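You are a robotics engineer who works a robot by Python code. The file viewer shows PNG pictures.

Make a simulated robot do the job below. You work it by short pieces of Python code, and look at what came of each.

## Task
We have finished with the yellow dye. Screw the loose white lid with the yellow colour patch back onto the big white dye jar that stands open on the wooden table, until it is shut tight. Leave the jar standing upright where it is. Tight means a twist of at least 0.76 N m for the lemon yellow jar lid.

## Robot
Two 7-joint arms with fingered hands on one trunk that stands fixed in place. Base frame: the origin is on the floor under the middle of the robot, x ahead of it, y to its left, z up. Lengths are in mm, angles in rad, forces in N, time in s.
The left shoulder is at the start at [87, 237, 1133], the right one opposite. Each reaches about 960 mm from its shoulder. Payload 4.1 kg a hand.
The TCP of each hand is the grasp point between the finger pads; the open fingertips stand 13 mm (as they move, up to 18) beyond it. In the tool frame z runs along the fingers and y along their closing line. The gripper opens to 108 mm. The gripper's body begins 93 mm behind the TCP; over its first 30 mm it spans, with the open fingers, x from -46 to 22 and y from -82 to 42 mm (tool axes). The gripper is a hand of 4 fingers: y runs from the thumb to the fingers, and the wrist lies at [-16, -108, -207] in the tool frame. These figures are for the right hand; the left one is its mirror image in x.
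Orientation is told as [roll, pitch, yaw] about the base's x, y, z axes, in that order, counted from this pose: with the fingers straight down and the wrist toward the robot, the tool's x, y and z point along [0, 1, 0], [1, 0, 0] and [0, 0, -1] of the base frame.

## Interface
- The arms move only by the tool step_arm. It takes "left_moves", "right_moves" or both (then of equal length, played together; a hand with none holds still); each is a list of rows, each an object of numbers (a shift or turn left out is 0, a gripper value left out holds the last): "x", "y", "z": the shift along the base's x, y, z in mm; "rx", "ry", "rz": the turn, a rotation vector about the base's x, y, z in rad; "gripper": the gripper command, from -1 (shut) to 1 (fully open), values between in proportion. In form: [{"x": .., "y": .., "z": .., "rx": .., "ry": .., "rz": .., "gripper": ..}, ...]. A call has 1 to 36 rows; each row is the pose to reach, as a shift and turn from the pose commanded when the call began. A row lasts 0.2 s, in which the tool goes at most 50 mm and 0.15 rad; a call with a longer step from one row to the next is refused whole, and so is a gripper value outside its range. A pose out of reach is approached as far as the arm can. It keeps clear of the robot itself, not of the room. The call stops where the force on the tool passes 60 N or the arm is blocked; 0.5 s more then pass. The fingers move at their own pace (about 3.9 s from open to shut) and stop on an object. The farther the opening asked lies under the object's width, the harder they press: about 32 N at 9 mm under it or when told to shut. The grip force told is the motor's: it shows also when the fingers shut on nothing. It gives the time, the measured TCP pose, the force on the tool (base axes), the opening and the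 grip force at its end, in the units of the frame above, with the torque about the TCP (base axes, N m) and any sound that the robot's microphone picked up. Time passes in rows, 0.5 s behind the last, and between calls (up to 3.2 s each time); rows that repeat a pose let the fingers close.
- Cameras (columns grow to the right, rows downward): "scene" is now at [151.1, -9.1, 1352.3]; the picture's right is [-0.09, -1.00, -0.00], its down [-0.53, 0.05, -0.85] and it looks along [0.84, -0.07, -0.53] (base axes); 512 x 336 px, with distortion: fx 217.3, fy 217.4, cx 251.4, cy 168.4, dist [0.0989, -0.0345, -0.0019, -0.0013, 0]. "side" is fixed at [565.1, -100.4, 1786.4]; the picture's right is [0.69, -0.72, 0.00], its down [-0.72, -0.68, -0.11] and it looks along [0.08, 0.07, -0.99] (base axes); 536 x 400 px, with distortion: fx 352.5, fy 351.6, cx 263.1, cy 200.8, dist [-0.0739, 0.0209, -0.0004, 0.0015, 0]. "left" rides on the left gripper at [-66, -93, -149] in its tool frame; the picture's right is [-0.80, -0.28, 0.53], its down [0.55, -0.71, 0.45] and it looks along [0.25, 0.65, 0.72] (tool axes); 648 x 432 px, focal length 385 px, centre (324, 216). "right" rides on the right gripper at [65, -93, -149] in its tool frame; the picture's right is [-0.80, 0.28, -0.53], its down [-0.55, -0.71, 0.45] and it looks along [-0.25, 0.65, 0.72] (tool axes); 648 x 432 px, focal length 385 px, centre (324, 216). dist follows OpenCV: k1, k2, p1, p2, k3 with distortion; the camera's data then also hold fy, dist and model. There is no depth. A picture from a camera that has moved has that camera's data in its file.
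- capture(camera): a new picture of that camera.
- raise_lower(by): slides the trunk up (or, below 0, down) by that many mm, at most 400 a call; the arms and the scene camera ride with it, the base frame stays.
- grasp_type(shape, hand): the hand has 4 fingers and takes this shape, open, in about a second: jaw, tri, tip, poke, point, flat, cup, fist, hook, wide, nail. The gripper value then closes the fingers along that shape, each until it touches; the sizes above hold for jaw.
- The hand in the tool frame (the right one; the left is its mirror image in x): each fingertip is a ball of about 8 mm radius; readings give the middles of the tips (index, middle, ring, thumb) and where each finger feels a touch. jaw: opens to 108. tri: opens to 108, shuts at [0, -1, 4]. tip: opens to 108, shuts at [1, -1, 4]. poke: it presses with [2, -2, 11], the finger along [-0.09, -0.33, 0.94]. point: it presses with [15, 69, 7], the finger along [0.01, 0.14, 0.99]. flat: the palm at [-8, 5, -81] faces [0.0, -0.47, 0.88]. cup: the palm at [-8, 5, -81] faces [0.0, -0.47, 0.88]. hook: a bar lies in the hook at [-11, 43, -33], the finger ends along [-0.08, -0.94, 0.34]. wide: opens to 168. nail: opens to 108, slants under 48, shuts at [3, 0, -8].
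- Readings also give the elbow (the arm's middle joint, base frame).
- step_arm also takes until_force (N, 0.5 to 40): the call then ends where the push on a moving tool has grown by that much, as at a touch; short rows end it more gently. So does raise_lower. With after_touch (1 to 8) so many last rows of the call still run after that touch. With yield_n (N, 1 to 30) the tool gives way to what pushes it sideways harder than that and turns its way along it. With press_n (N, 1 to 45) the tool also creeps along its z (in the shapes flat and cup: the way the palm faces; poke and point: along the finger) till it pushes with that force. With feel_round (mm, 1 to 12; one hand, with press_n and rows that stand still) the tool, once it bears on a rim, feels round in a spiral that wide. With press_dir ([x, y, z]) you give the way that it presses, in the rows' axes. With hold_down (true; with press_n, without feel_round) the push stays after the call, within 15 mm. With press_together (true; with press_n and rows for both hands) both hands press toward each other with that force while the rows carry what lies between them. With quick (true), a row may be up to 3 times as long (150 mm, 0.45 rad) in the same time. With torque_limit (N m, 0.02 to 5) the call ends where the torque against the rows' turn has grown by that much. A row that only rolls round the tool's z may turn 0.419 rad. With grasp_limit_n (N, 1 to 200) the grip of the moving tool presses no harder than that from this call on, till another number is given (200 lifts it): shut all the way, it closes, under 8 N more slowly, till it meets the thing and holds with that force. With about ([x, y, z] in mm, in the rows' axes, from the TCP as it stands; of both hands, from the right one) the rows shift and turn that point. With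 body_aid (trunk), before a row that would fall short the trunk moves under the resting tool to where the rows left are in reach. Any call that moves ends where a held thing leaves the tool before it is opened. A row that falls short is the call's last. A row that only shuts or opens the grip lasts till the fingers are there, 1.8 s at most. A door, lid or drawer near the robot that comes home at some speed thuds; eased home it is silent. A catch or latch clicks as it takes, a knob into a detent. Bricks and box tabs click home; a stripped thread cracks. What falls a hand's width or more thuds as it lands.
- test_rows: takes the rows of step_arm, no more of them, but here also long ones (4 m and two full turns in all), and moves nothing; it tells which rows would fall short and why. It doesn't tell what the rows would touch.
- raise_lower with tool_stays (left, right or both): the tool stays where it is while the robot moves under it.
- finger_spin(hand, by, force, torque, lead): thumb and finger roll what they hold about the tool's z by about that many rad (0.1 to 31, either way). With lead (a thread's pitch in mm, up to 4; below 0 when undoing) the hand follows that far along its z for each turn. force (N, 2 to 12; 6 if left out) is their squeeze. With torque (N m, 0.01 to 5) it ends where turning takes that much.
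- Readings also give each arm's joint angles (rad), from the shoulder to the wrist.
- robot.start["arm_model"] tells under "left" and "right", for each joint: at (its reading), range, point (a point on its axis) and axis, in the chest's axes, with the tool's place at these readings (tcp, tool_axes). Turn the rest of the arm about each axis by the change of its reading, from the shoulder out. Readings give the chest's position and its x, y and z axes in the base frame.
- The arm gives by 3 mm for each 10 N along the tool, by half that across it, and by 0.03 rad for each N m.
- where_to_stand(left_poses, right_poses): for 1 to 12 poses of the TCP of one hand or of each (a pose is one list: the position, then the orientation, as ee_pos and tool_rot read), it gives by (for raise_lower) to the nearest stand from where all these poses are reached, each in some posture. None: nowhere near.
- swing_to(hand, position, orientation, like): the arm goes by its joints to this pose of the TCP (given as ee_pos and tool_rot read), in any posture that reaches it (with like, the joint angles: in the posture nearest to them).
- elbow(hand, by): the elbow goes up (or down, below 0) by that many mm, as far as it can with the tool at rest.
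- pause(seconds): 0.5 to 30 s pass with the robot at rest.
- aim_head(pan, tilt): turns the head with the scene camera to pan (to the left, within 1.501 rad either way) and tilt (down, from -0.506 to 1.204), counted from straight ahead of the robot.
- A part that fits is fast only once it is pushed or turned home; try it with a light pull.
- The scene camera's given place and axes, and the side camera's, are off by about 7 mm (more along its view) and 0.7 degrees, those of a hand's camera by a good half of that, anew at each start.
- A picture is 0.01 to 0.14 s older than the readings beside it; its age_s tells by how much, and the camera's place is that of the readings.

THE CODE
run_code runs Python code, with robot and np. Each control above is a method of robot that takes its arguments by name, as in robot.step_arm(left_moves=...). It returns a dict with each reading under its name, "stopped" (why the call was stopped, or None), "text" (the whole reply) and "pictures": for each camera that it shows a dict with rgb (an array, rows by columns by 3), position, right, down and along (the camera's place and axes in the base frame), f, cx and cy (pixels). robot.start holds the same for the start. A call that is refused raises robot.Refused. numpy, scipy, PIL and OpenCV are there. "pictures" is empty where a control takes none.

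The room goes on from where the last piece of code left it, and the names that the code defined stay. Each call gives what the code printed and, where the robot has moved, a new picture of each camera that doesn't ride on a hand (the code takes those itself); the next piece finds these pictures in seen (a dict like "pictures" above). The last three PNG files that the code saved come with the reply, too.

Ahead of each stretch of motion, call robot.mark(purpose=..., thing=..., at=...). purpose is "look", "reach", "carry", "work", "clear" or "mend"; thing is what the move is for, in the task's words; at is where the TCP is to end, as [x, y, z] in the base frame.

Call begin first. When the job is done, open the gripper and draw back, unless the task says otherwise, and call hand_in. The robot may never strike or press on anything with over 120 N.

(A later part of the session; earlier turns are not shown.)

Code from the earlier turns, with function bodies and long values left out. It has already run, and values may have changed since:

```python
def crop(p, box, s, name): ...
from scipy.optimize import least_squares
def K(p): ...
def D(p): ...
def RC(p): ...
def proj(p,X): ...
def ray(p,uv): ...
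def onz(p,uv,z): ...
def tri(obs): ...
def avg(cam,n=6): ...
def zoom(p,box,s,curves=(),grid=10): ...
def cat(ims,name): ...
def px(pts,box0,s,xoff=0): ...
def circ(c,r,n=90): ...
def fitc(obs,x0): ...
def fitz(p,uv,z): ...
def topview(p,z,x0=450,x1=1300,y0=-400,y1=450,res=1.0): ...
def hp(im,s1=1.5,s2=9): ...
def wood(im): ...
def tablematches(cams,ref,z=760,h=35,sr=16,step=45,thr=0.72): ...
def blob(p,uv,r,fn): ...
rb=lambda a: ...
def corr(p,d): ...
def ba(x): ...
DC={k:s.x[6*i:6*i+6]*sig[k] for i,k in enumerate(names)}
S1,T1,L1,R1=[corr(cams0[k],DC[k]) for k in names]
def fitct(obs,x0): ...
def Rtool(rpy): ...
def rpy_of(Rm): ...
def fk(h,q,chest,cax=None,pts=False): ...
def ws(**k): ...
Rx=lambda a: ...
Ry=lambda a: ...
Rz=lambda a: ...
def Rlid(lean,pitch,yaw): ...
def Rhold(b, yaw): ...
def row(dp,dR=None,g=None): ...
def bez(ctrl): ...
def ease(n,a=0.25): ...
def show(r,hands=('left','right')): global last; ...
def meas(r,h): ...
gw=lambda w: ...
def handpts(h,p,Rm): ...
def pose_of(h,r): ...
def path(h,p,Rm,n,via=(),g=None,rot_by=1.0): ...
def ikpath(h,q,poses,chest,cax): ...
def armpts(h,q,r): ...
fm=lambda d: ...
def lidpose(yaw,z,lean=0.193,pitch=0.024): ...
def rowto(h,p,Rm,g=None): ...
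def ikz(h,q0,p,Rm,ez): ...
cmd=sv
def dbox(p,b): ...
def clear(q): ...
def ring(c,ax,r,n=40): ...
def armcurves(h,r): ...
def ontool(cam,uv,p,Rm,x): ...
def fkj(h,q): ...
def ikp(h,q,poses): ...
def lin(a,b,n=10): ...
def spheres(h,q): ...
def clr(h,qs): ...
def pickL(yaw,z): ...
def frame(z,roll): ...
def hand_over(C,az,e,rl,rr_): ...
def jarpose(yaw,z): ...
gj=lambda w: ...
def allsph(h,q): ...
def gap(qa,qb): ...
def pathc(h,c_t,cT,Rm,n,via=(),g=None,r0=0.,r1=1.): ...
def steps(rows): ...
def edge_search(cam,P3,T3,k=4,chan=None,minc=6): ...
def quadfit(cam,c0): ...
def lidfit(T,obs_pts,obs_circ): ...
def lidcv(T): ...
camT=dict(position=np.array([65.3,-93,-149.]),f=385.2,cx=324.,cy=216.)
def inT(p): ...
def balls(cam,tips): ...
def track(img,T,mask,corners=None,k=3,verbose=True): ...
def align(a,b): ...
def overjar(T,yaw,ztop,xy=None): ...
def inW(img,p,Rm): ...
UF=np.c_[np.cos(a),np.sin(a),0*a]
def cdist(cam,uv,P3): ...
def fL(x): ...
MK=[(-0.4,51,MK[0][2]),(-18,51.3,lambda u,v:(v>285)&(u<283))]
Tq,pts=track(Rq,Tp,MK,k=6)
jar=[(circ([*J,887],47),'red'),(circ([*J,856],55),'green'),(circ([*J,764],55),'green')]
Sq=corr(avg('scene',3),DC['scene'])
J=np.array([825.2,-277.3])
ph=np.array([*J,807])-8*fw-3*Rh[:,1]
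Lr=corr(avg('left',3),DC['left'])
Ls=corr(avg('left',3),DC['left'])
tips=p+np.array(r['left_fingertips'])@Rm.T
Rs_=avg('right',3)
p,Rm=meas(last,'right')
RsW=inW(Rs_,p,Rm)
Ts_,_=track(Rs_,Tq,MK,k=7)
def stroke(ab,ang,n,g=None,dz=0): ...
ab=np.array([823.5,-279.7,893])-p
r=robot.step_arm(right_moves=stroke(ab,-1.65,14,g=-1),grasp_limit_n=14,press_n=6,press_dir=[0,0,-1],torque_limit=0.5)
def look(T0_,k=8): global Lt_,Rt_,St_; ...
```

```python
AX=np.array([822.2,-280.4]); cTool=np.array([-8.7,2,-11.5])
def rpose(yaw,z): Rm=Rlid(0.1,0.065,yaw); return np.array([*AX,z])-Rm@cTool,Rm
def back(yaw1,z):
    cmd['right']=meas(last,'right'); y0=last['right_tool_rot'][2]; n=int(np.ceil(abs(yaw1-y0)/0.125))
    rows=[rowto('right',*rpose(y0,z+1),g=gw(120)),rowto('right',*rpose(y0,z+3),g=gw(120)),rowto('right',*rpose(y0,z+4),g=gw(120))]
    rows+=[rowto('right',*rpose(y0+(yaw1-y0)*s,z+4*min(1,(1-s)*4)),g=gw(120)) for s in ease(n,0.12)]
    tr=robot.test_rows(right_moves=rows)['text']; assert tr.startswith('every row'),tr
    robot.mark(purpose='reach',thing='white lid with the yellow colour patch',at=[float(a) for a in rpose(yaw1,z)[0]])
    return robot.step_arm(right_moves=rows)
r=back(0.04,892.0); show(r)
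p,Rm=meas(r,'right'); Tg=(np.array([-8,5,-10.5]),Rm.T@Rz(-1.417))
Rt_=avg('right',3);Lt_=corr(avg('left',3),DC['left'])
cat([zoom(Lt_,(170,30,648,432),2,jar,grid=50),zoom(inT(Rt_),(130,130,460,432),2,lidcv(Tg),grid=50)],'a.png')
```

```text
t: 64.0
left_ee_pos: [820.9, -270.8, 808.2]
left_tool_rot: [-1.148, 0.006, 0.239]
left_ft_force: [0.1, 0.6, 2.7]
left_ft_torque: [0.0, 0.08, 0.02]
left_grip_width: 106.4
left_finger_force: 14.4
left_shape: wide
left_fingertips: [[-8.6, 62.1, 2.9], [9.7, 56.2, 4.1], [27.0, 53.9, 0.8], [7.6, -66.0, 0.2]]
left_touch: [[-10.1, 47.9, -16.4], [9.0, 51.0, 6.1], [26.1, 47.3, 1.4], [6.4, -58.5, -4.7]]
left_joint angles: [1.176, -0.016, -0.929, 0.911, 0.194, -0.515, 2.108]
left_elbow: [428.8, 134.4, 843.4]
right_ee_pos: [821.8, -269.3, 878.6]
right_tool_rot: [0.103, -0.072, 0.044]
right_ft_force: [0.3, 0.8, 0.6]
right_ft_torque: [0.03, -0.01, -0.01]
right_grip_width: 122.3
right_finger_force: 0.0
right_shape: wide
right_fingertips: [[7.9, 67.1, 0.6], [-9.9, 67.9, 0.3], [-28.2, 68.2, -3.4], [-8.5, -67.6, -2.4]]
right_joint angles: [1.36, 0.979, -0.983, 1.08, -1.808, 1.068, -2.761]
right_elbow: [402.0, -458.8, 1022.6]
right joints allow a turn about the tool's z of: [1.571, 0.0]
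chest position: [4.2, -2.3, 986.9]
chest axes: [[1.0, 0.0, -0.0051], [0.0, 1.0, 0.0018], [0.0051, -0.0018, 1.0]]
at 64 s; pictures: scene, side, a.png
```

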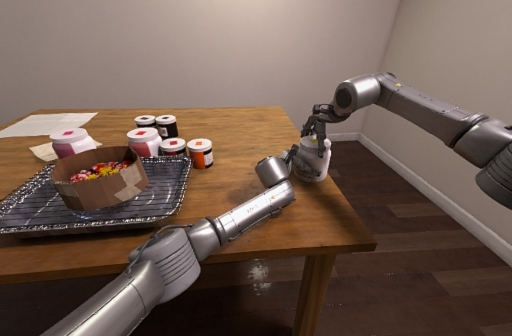

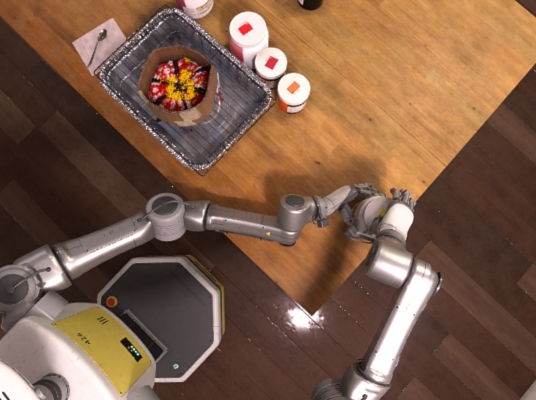

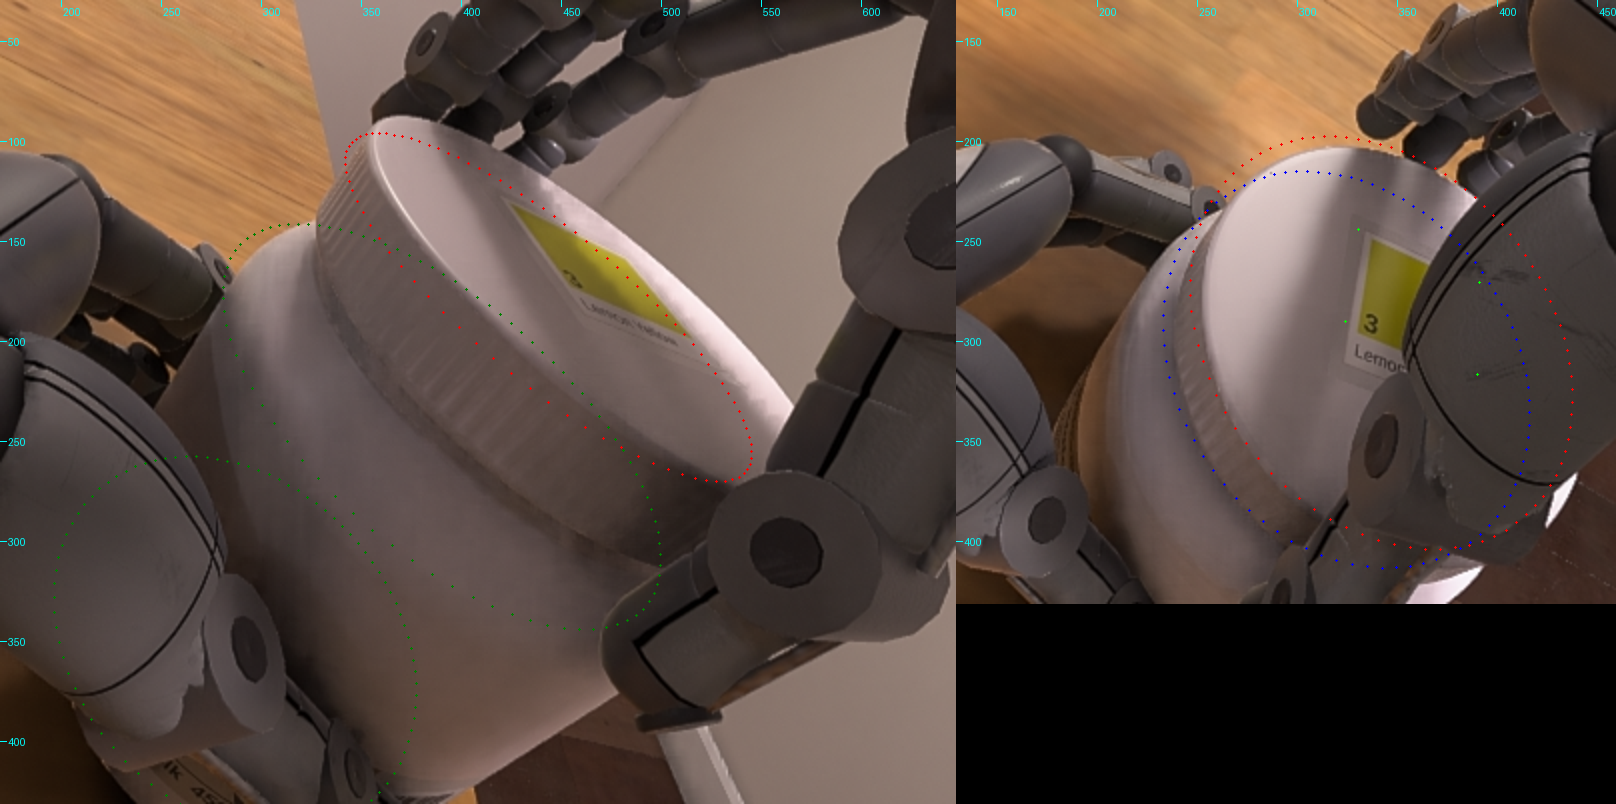

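```python
T,pts=track(Rt_,(Tg[0]+[-5,-2,-1],Tg[1]),MK,k=6); W=Rm@T[1]; print(p+Rm@T[0],W[:,2],np.arctan2(W[1,0],W[0,0]))
# same camera point as in the settled first grip: lid seen at about (-8, 6.5, -10.5)
def recenter(T,p,Rm):
    d=T[0]-camT['position']; dW=Rm@d; cW=p+Rm@camT['position']; X=cW+dW*(891.0-cW[2])/dW[2]
    return (X+Rm@(cTool-[-8,6.0,-11.5]))[:2]
AXn=recenter(T,p,Rm); print(AXn); assert np.linalg.norm(AXn-AX)<8
AX=AXn
def turn(ang,z,grip=14,lim=0.5,n=13):
    global last
    cmd['right']=meas(last,'right'); y0=last['right_tool_rot'][2]
    robot.mark(purpose='work',thing='white lid with the yellow colour patch',at=[float(a) for a in rpose(y0+ang,z)[0]])
    r=robot.step_arm(right_moves=[rowto('right',*rpose(y0,z),g=-1)]*3,grasp_limit_n=grip)
    print('grip',r['right_finger_force'],r['right_ft_force'],r['right_ft_torque'],r['right_ee_pos'],r.get('right_touch'),r['stopped']); last=r
    p,Rm=meas(r,'right'); ab=Rm@cTool
    return robot.step_arm(right_moves=stroke(ab,ang,n,g=-1),press_n=6,press_dir=[0,0,-1],torque_limit=lim)
r=turn(-1.57,892.5); show(r)
Tt=look((np.array([-8.5,6,-10.5]),T[1]))
```

```text
lid in tool [-12.1   4.2 -10.3] down [-0.108 -0.054  0.993] res 0.12 55
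[ 825.87641082 -282.25409821  887.84204215] [-0.01778574  0.00496707  0.99982948] -1.4465855850860174
[ 819.41851535 -281.80406142]
grip 5.4 [0.4, 0.4, -0.2] [-0.02, -0.03, 0.05] [816.4, -274.2, 881.0] [None, [-8.7, 53.3, 3.2], [-26.9, 52.6, -0.4], [-7.3, -48.1, -5.8]] None
t: 68.2
left_ee_pos: [819.8, -270.5, 808.1]
left_tool_rot: [-1.151, 0.004, 0.236]
left_ft_force: [-1.5, 1.0, 1.7]
left_ft_torque: [-0.01, 0.11, -0.18]
left_grip_width: 105.3
left_finger_force: 14.4
left_shape: wide
left_fingertips: [[-7.9, 60.7, 4.0], [9.8, 55.7, 4.8], [27.0, 53.9, 0.8], [7.8, -65.8, 0.5]]
left_touch: [[-10.3, 47.3, -14.1], [9.5, 50.0, 5.7], [26.8, 47.8, 2.2], [5.9, -59.2, -2.7]]
left_joint angles: [1.176, -0.016, -0.932, 0.911, 0.201, -0.511, 2.103]
left_elbow: [428.8, 134.4, 843.4]
right_ee_pos: [829.5, -282.3, 881.2]
right_tool_rot: [0.094, -0.069, -1.527]
right_ft_force: [0.9, -1.2, 5.2]
right_ft_torque: [-0.09, -0.05, 0.14]
right_grip_width: 101.6
right_finger_force: 14.2
right_shape: wide
right_fingertips: [[8.9, 59.4, 4.4], [-9.0, 58.0, 4.5], [-26.5, 55.9, 0.9], [-7.8, -55.6, 3.1]]
right_touch: [[7.8, 50.8, -6.8], [-8.6, 52.7, 4.4], [-26.6, 50.9, 0.6], [-7.2, -49.2, -5.1]]
right_joint angles: [1.662, 0.524, -1.223, 0.475, -2.299, 1.78, -1.436]
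right_elbow: [465.7, -273.0, 1069.1]
right joints allow a turn about the tool's z of: [0.0, -1.745]
chest position: [4.3, -0.9, 985.8]
chest axes: [[1.0, -0.0001, -0.0045], [0.0001, 1.0, 0.0008], [0.0045, -0.0008, 1.0]]
lid in tool [-9.   6.6 -7.9] down [-0.097 -0.062  0.993] res 0.06 58
lid [ 820.1 -288.9  888.7] [0.003 0.007 1.   ] yaw -2.996
at 68 s; pictures: scene, side, a.png
```

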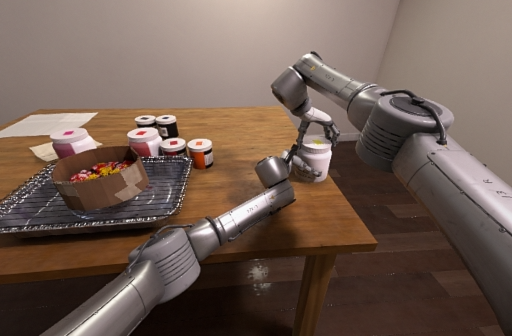

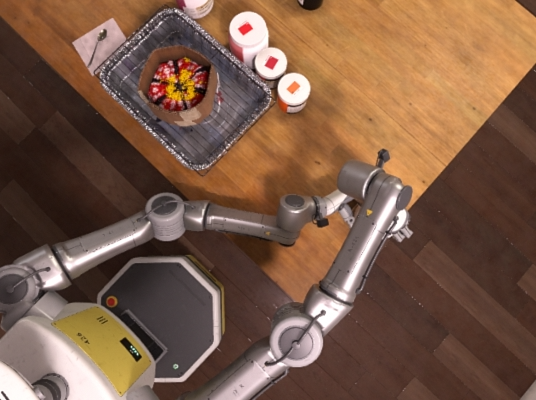

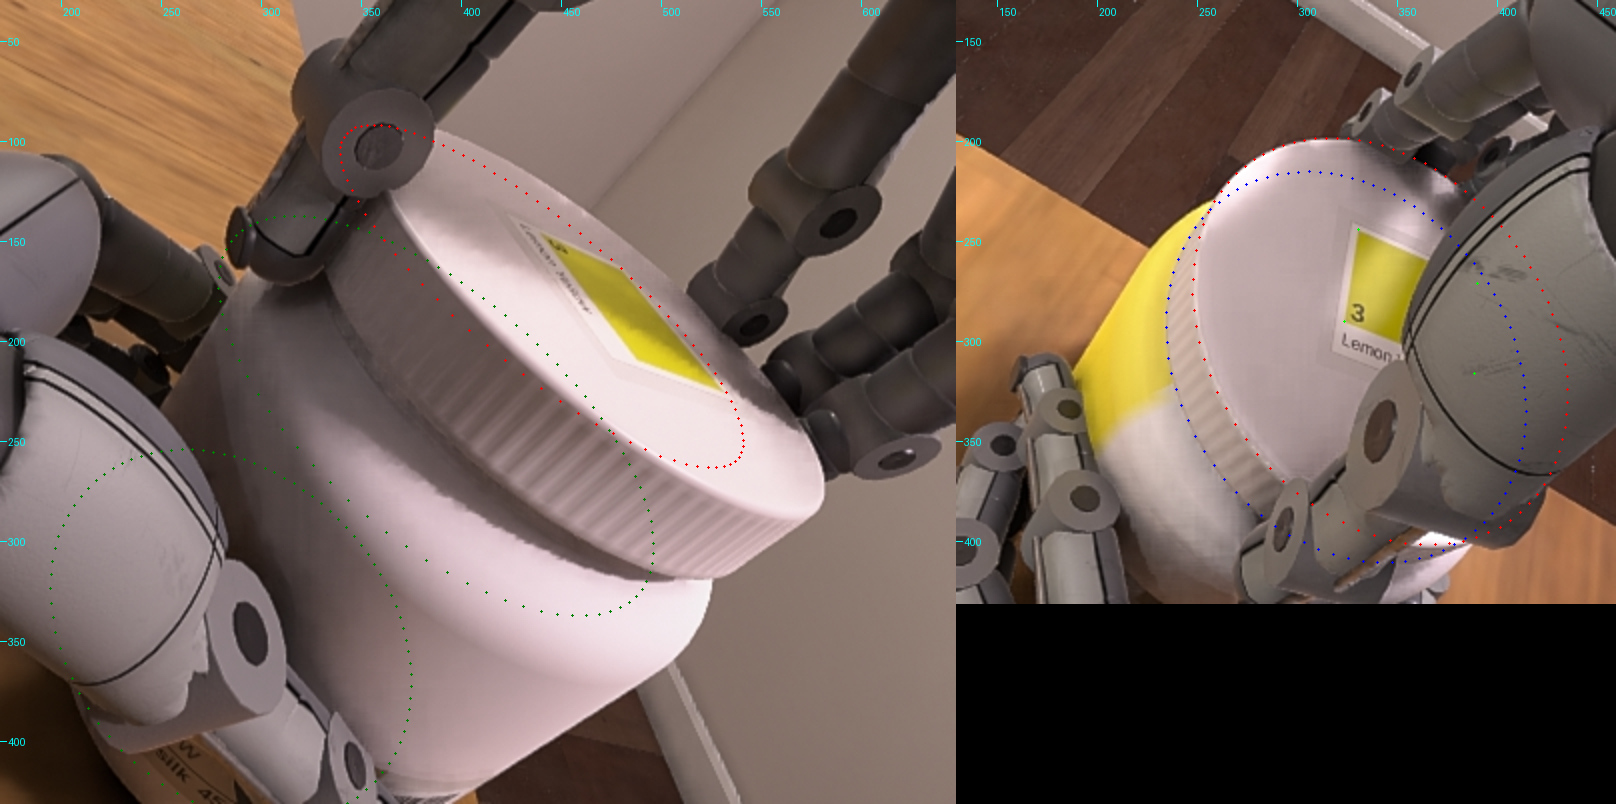

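```python
def cycle(lidyaw,z,ang=-1.57,grip=16,lim=0.45):
    global AX,last
    p,Rm=meas(last,'right'); AX=(p+Rm@cTool)[:2]
    r=back(0.04,z+1); last=r; print('back',r['right_ee_pos'],r['right_ft_force'],r.get('right_touch'),r['left_ee_pos'],r['stopped'])
    p,Rm=meas(r,'right'); img=avg('right',2)
    T,pts=track(img,(np.array([-9.5,5,-9.5]),Rm.T@Rz(lidyaw)),MK,k=9); W=Rm@T[1]; print(p+Rm@T[0],W[:,2],np.arctan2(W[1,0],W[0,0]))
    d=T[0]-camT['position']; dW=Rm@d; cW=p+Rm@camT['position']; X=cW+dW*(z-1.5-cW[2])/dW[2]; AXn=(X+Rm@(cTool-[-8.5,6.0,-11.5]))[:2]; print(AX,AXn)
    if np.linalg.norm(AXn-AX)<6 and W[2,2]>0.998: AX=AXn
    r=turn(ang,z,grip=grip,lim=lim); show(r)
    return look((np.array([-8.5,6,-9.5]),T[1]))
Tt=cycle(-2.996,890.5)
```

```text
back [816.4, -272.8, 876.7] [0.0, -0.5, -0.6] None [820.4, -269.6, 807.6] None
lid in tool [-10.    8.2 -11.6] down [-0.116 -0.054  0.992] res 0.13 54
[ 824.35690285 -283.54991421  887.74315326] [-0.01219811  0.01618015  0.99979468] -2.9774168066577626
[ 819.82360105 -283.98744451] [ 819.34601676 -283.41920366]
grip 5.3 [3.9, -0.9, 1.4] [0.01, -0.02, -0.01] [818.3, -273.5, 881.5] [[6.5, 48.1, -8.2], [-9.8, 50.8, 4.2], [-24.9, 49.5, -0.4], [-5.3, -51.4, -11.4]] None
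t: 76.5
left_ee_pos: [820.2, -269.3, 807.6]
left_tool_rot: [-1.151, 0.004, 0.236]
left_ft_force: [-1.1, 1.0, 1.9]
left_ft_torque: [-0.03, 0.07, -0.11]
left_grip_width: 105.3
left_finger_force: 13.4
left_shape: wide
left_fingertips: [[-8.5, 60.8, 4.8], [9.8, 55.7, 4.8], [26.4, 54.5, 0.8], [7.8, -65.8, 0.5]]
left_touch: [[-10.1, 46.5, -15.4], [9.4, 50.2, 6.2], [27.4, 47.8, 2.1], [6.1, -57.7, -3.4]]
left_joint angles: [1.176, -0.016, -0.929, 0.911, 0.199, -0.511, 2.103]
left_elbow: [426.8, 131.8, 843.1]
right_ee_pos: [829.6, -282.6, 878.1]
right_tool_rot: [0.097, -0.061, -1.523]
right_ft_force: [0.8, -0.9, 4.5]
right_ft_torque: [-0.01, 0.06, 0.11]
right_grip_width: 100.6
right_finger_force: 16.0
right_shape: wide
right_fingertips: [[8.0, 57.3, 6.1], [-9.7, 57.1, 4.2], [-26.8, 54.8, -0.3], [-7.4, -57.9, 3.1]]
right_touch: [[7.6, 50.9, -5.0], [-9.6, 51.4, 4.6], [-26.3, 50.4, 0.5], [-3.5, -49.9, -11.7]]
right_joint angles: [1.67, 0.532, -1.272, 0.478, -2.243, 1.765, -1.428]
right_elbow: [466.3, -273.6, 1069.4]
right joints allow a turn about the tool's z of: [0.0, -1.745]
chest position: [4.6, -0.0, 985.7]
chest axes: [[1.0, 0.0001, -0.0048], [0.0, 1.0, 0.001], [0.0048, -0.001, 1.0]]
lid in tool [ -8.3   5.8 -10.4] down [-0.113 -0.073  0.991] res 0.05 56
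lid [ 820.6 -288.2  888. ] [ 0.017 -0.011  1.   ] yaw 1.732
at 76 s; pictures: scene, side, a.png
```

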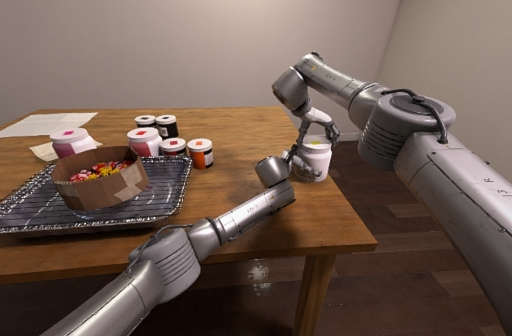

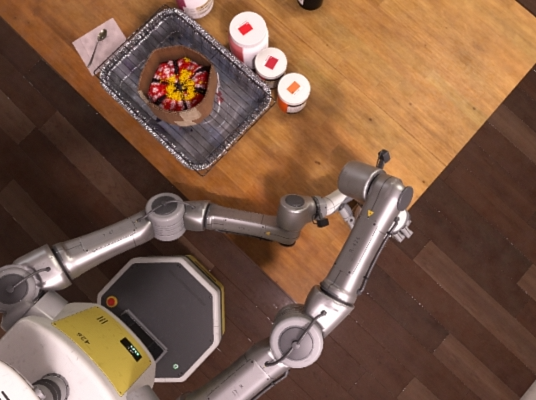

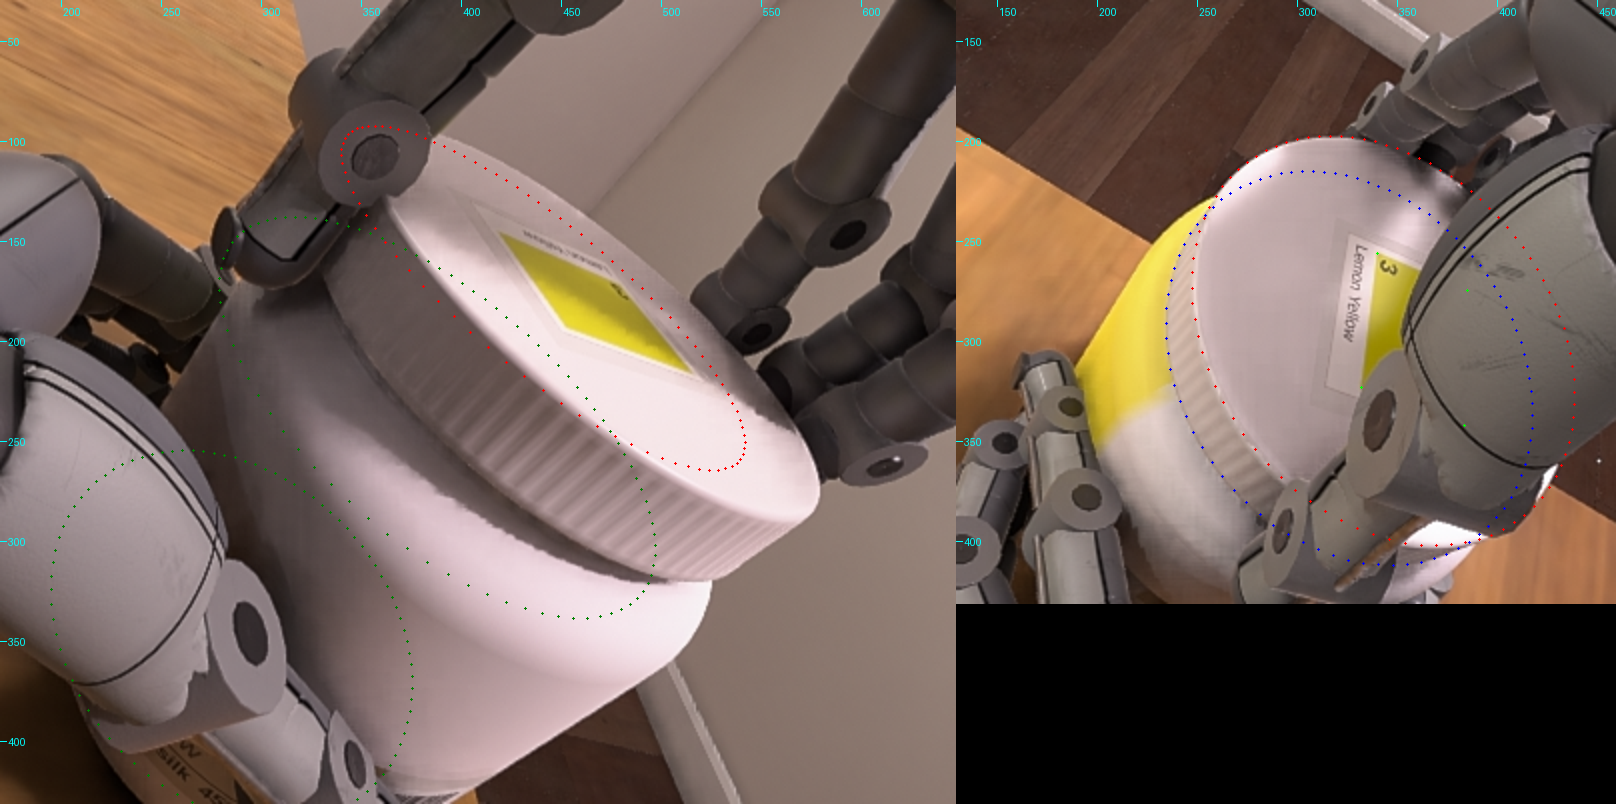

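```python
L3=Lt_
Tt=cycle(1.732,890.0,grip=18)
```

```text
back [818.4, -275.2, 879.4] [-1.3, -0.2, 0.7] None [820.4, -269.6, 807.6] None
lid in tool [-9.1  6.9 -9.2] down [-0.118 -0.068  0.991] res 0.1 60
[ 825.03479883 -284.99583076  888.06850455] [-9.57559019e-04  1.43542995e-02  9.99896513e-01] 1.7338303015222776
[ 819.90280095 -284.41526316] [ 820.70970173 -285.16649749]
grip 5.6 [4.1, -0.2, 1.5] [0.04, -0.08, 0.0] [819.4, -273.7, 879.1] [[7.3, 46.8, -8.5], [-8.8, 51.0, 4.2], [-26.7, 48.9, -0.3], [-5.8, -50.7, -14.0]] None
t: 83.3
left_ee_pos: [818.7, -265.5, 806.2]
left_tool_rot: [-1.145, 0.011, 0.23]
left_ft_force: [-5.2, 2.9, 0.6]
left_ft_torque: [0.0, 0.13, 0.1]
left_grip_width: 105.3
left_finger_force: 13.8
left_shape: wide
left_fingertips: [[-8.1, 56.7, 5.7], [10.2, 54.1, 5.5], [27.3, 49.9, 1.3], [6.8, -59.4, 1.7]]
left_touch: [[-10.8, 44.9, -8.7], [9.0, 49.0, 6.6], -, [6.2, -54.2, 0.1]]
left_joint angles: [1.173, 0.002, -0.935, 0.935, 0.223, -0.52, 2.089]
left_elbow: [427.8, 142.9, 840.7]
right_ee_pos: [827.2, -279.0, 879.9]
right_tool_rot: [0.1, -0.067, -0.68]
right_ft_force: [4.5, -2.6, 3.3]
right_ft_torque: [-0.03, -0.17, -0.16]
right_grip_width: 101.5
right_finger_force: 18.3
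right_shape: wide
right_fingertips: [[8.0, 58.5, 5.3], [-10.6, 57.6, 3.9], [-27.7, 56.6, 0.6], [-7.9, -55.2, 3.4]]
right_touch: [[7.2, 50.2, -6.7], [-9.9, 52.5, 3.7], [-26.6, 52.9, -0.2], [-6.1, -48.6, -6.2]]
right_joint angles: [1.562, 0.897, -1.246, 1.082, -2.098, 1.358, -1.888]
right_elbow: [426.3, -412.7, 1071.1]
right joints allow a turn about the tool's z of: [1.047, -0.873]
chest position: [4.9, -0.7, 985.9]
chest axes: [[1.0, 0.0003, -0.0049], [-0.0003, 1.0, 0.0016], [0.0049, -0.0016, 1.0]]
stopped in row 7 (right hand): the torque grew by the amount asked; the commanded pose is now the measured one
lid in tool [-9.   6.4 -9.4] down [-0.097 -0.072  0.993] res 0.05 62
lid [ 825.5 -290.4  888.7] [ 0.002 -0.005  1.   ] yaw 1.024
at 83 s; pictures: scene, side, a.png
```

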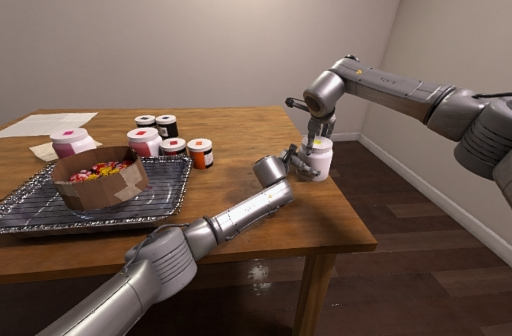

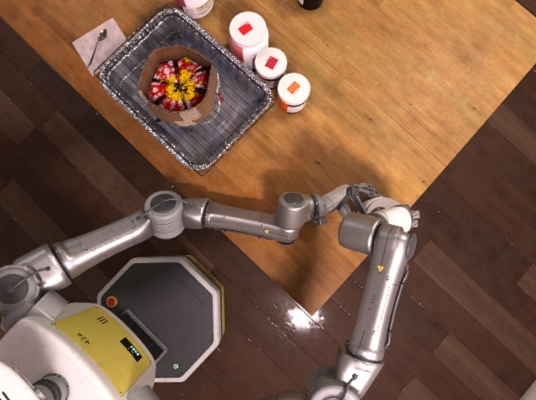

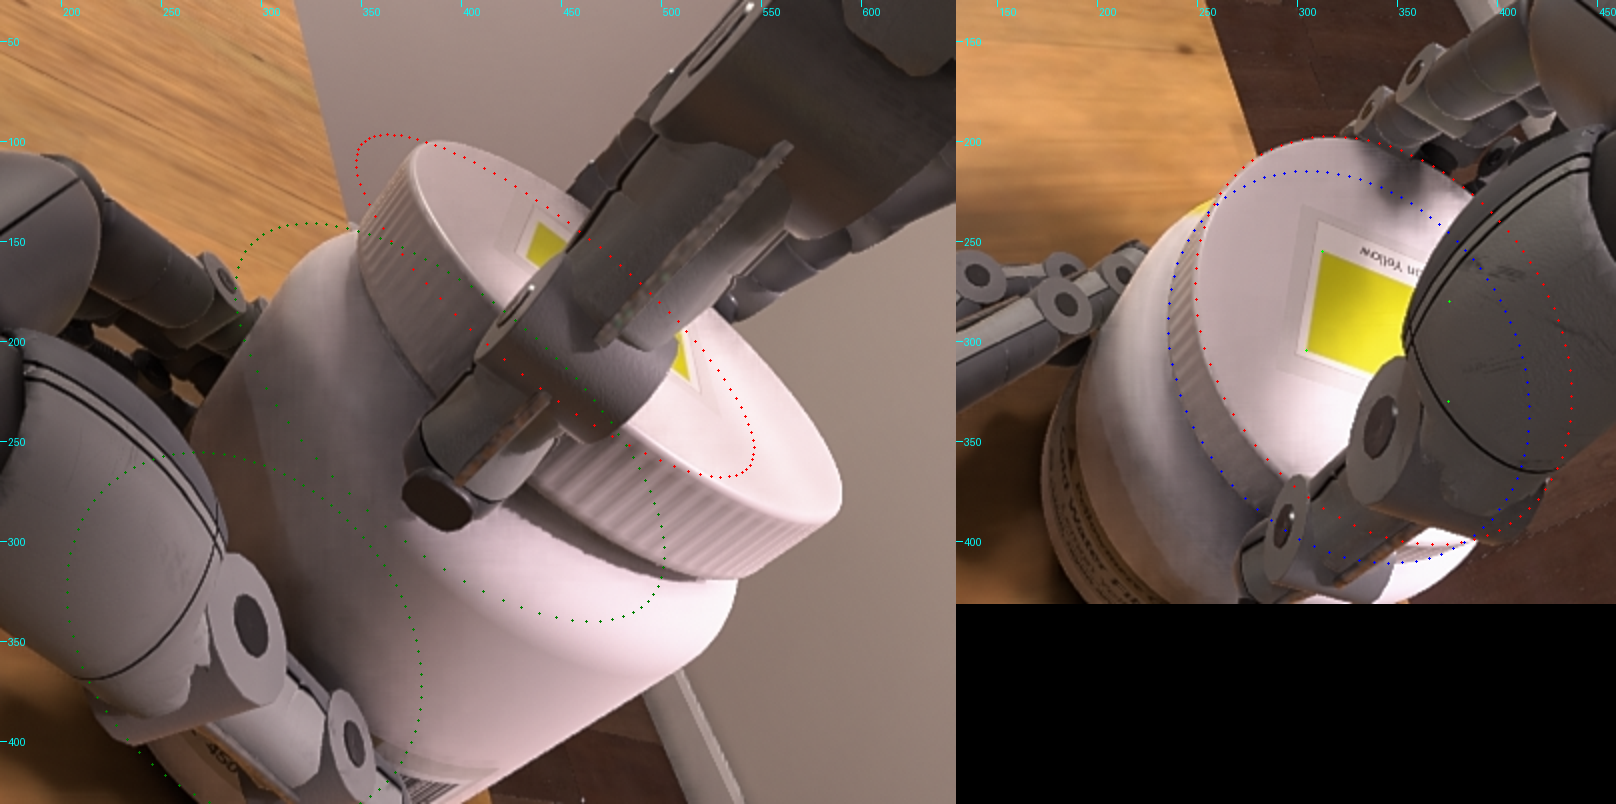

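```python
p,Rm=meas(last,'right'); AX=(p+Rm@cTool)[:2]; print('axis by right tool',AX)
def oncyl(cam,uv,c,rad=55.5):
    d=ray(cam,uv)[0]; o=cam['position']; a=d[:2]@d[:2]; b=2*d[:2]@(o[:2]-c); cc=(o[:2]-c)@(o[:2]-c)-rad**2; t=(-b-np.sqrt(b*b-4*a*cc))/(2*a); X=o+t*d; return round(np.arctan2(X[1]-c[1],X[0]-c[0])%(2*np.pi),3),round(X[2],1)
ltop=px([(430,141),(409,175),(440,250),(490,315),(650,465),(730,510),(800,523),(841,490),(800,395),(730,320),(520,172)],(170,30),2)
s=least_squares(lambda x:cdist(Lt_,ltop,x+50.8*UF),[*AX,889]); print('lid by left',s.x,np.std(s.fun)); JL=s.x[:2]
pl,Rl=meas(last,'left'); fwd=Rl[:,2]*[1,1,0]; fwd/=np.linalg.norm(fwd); print('f,y',(JL-pl[:2])@fwd[:2],(JL-pl[:2])@Rl[:2,1])
print('barcode start',oncyl(R1,px([(268,567)],(205,80),6),np.array([825,-277.5])))
cat([zoom(Lt_,(280,370,420,432),5),zoom(Lr,(300,370,440,432),5)],'a.png')
T4=corr(avg('side',3),DC['side']); cat([zoom(St_,(280,110,350,190),9,jar),zoom(Sq,(280,110,350,190),9,jar)],'b.png')
```

```text
axis by right tool [ 822.03611382 -287.43342978]
lid by left [ 818.21884231 -286.9611792   891.4421989 ] 2.955732429488529
f,y 20.81282295446075 -5.360829210053617
barcode start (np.float64(3.098), np.float64(805.6))
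at 83 s; pictures: a.png, b.png
```

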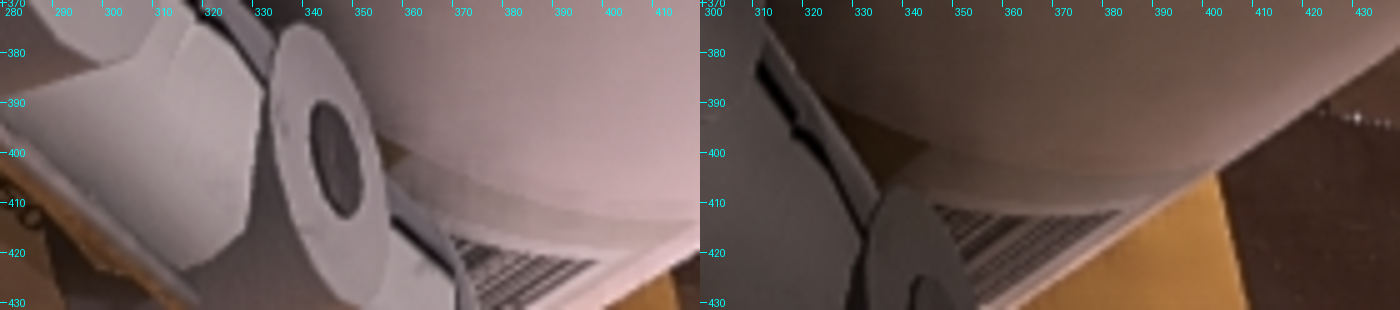

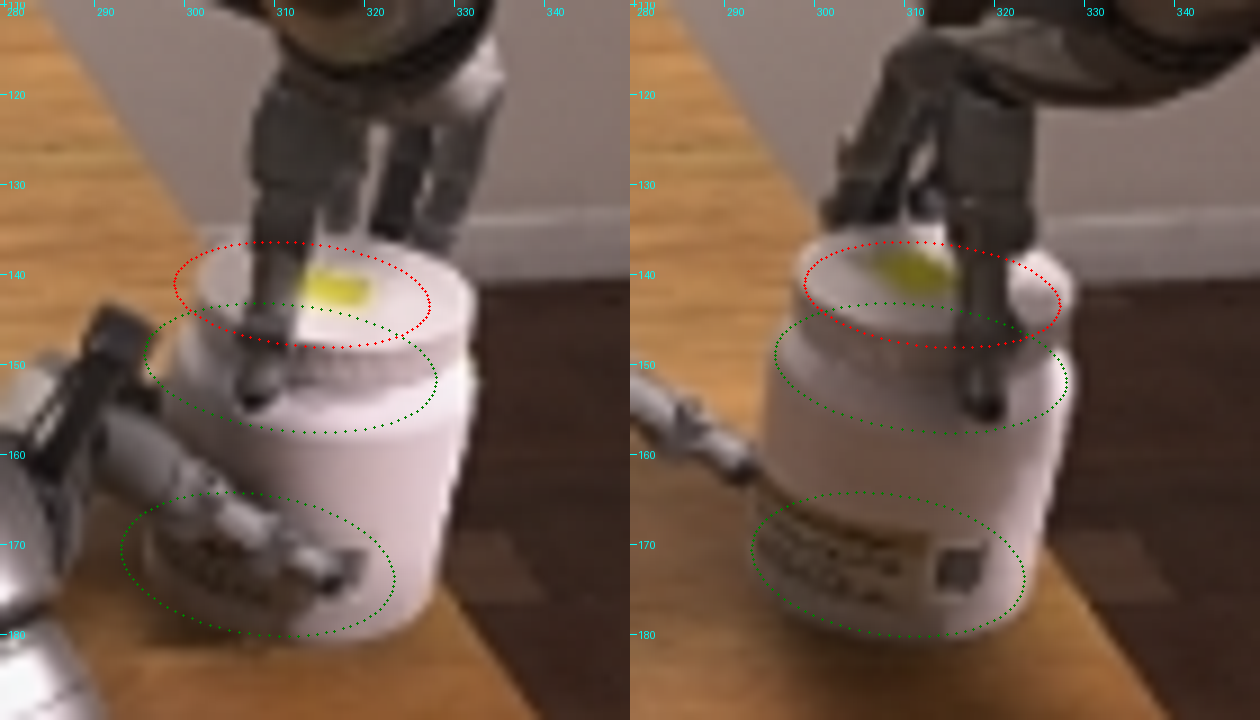

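```python
pl,Rl=meas(last,'left'); JL=np.array([820.3,-287.6]); pn=np.array([*JL,805.5])-3*fwd+2.5*Rl[:,1]; d=pn-pl; print(d)
ll=[row([0,0,0],g=gw(134)),row(d*0.25,g=gw(134)),row(d*0.7,g=gw(134)),row(d,g=gw(134))]
tr=robot.test_rows(left_moves=ll)['text']; print(tr); assert tr.startswith('every row')
print(clear(ikp('left',last['left_joint angles'],[(pn,Rl)])[0][-1]))
robot.mark(purpose='mend',thing='big white dye jar',at=[float(a) for a in pn])
r=robot.step_arm(right_moves=[row([0,0,0],g=-1)]*4,grasp_limit_n=30,press_n=12,press_dir=[0,0,-1],hold_down=True); show(r,['right'])
r=robot.step_arm(left_moves=ll); show(r)
Tt=look(Tt)
```

```text
[  3.36466697 -18.60571583  -0.72749945]
every row is in reach
left fingertips at the last pose, as now bent (base frame): [[881.0, -279.0, 811.0], [876.0, -273.0, 795.0], [869.0, -263.0, 781.0], [765.0, -297.0, 799.0]]
{'table': 17, 'tray': 68, 'collar': 164, 'jar': 13}
t: 84.6
right_ee_pos: [825.9, -279.8, 878.7]
right_tool_rot: [0.103, -0.069, -0.684]
right_ft_force: [3.4, -3.5, 11.7]
right_mean force: [4.59, -3.4, 9.51]
right_still pressing with: 12
right_ft_torque: [-0.06, 0.02, -0.15]
right_grip_width: 100.1
right_finger_force: 29.6
right_shape: wide
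right_fingertips: [[8.7, 56.1, 5.1], [-10.6, 57.6, 3.9], [-27.7, 56.6, 0.6], [-5.7, -54.4, 3.0]]
right_touch: [[7.6, 49.2, -7.7], [-8.8, 53.5, 5.0], [-25.9, 51.4, -0.2], [-6.4, -49.3, -4.5]]
right_joint angles: [1.56, 0.895, -1.246, 1.079, -2.1, 1.356, -1.883]
right_elbow: [428.0, -411.4, 1067.5]
right joints allow a turn about the tool's z of: [1.047, -0.873]
chest position: [3.4, -1.7, 985.5]
chest axes: [[1.0, -0.0001, -0.0039], [0.0001, 1.0, 0.0012], [0.0039, -0.0012, 1.0]]
t: 87.8
left_ee_pos: [824.0, -284.5, 806.7]
left_tool_rot: [-1.144, 0.006, 0.229]
left_ft_force: [0.1, 0.4, -1.1]
left_ft_torque: [-0.01, 0.0, 0.0]
left_grip_width: 132.9
left_finger_force: 0.1
left_shape: wide
left_fingertips: [[-9.5, 74.0, -4.1], [9.3, 75.4, -3.5], [27.1, 75.4, -7.1], [9.6, -72.9, -5.0]]
left_joint angles: [1.232, -0.042, -0.993, 0.815, 0.227, -0.457, 2.157]
left_elbow: [427.4, 119.1, 859.0]
right_ee_pos: [825.7, -279.3, 878.4]
right_tool_rot: [0.103, -0.07, -0.679]
right_ft_force: [2.5, -3.4, 11.0]
right_still pressing with: 12
right_ft_torque: [-0.13, -0.07, -0.07]
right_grip_width: 97.9
right_finger_force: 30.4
right_shape: wide
right_fingertips: [[8.7, 56.1, 5.1], [-8.9, 57.0, 4.0], [-27.5, 56.3, -0.5], [-5.7, -54.4, 3.0]]
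right_touch: [[7.9, 50.0, -6.5], [-8.0, 51.6, 3.9], [-25.3, 51.3, 0.5], [-6.4, -48.7, -3.3]]
right_joint angles: [1.56, 0.897, -1.248, 1.084, -2.101, 1.354, -1.883]
right_elbow: [424.4, -413.5, 1072.6]
left joints allow a turn about the tool's z of: [0.698, -0.873]
chest position: [3.6, -2.0, 985.5]
chest axes: [[1.0, 0.0, -0.0041], [0.0, 1.0, 0.0015], [0.0041, -0.0015, 1.0]]
lid in tool [ -8.7   6.1 -10.3] down [-0.102 -0.074  0.992] res 0.07 63
lid [ 823.9 -290.2  888.1] [ 0.003 -0.004  1.   ] yaw 1.042
at 88 s; pictures: scene, side, a.png
```

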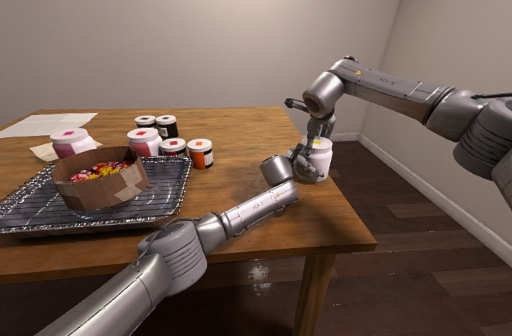

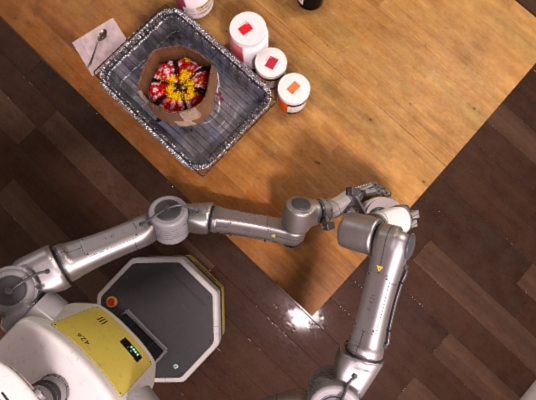

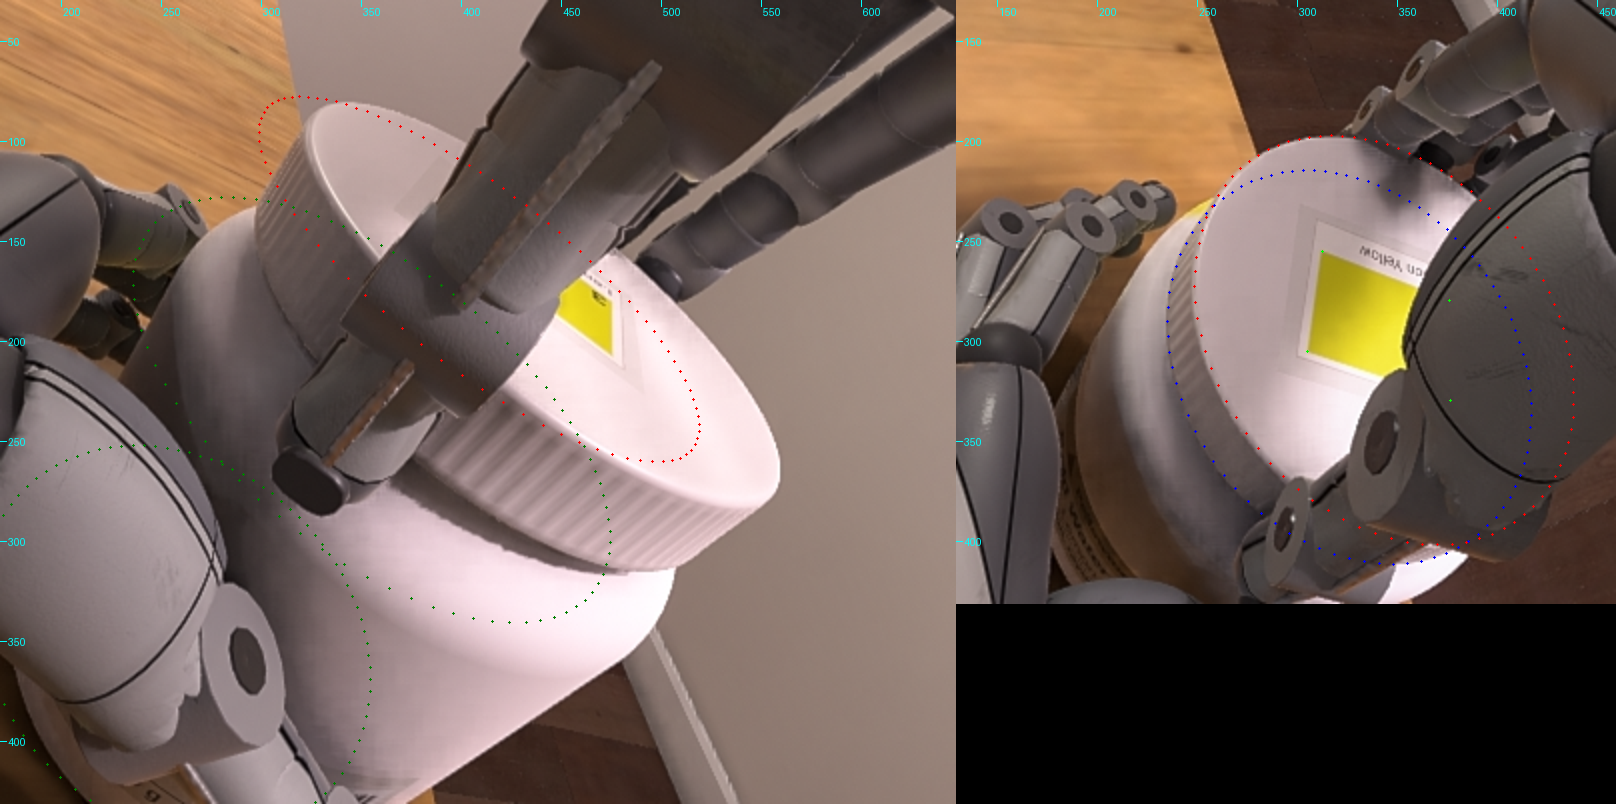

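```python
r=robot.step_arm(left_moves=[row([0,0,0],g=-1)]*4,grasp_limit_n=32); show(r)
Tt=look(Tt); Lpre=Lt_; Rpre=Rt_; pre=last
```

```text
t: 90.5
left_ee_pos: [823.6, -281.0, 806.5]
left_tool_rot: [-1.148, 0.014, 0.222]
left_ft_force: [-2.8, 6.6, 0.4]
left_mean force: [0.67, 3.17, 1.09]
left_ft_torque: [-0.11, 0.14, -0.14]
left_grip_width: 101.7
left_finger_force: 31.7
left_shape: wide
left_fingertips: [[-9.4, 63.7, 3.0], [9.6, 56.1, 3.9], [28.0, 54.9, 0.4], [8.2, -66.8, 0.1]]
left_touch: [[-9.3, 50.8, -15.0], [9.9, 50.9, 4.1], [26.6, 49.9, 1.5], [3.7, -55.6, -21.0]]
left_joint angles: [1.232, -0.03, -0.998, 0.827, 0.251, -0.457, 2.147]
left_elbow: [428.7, 124.1, 863.0]
right_ee_pos: [825.7, -279.1, 879.5]
right_tool_rot: [0.101, -0.07, -0.674]
right_ft_force: [2.3, -4.6, 10.6]
right_mean force: [1.34, -3.38, 11.31]
right_still pressing with: 12
right_ft_torque: [-0.14, -0.09, 0.09]
right_grip_width: 97.6
right_finger_force: 29.7
right_shape: wide
right_fingertips: [[8.7, 56.1, 5.1], [-8.9, 57.0, 4.0], [-27.5, 56.3, -0.5], [-7.0, -55.2, 2.0]]
right_touch: [[7.7, 49.8, -7.6], [-7.9, 52.5, 4.1], [-25.5, 51.0, -0.1], [-6.3, -49.9, -3.7]]
right_joint angles: [1.559, 0.899, -1.246, 1.086, -2.101, 1.351, -1.888]
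right_elbow: [426.5, -411.9, 1070.5]
left joints allow a turn about the tool's z of: [0.698, -0.873]
chest position: [3.1, -1.3, 985.5]
chest axes: [[1.0, 0.0001, -0.0036], [-0.0001, 1.0, 0.0007], [0.0036, -0.0007, 1.0]]
lid in tool [ -8.6   5.6 -10.5] down [-0.102 -0.08   0.992] res 0.05 63
lid [ 823.5 -289.7  889.5] [ 0.009 -0.006  1.   ] yaw 1.054
at 90 s; pictures: scene, side, a.png
```

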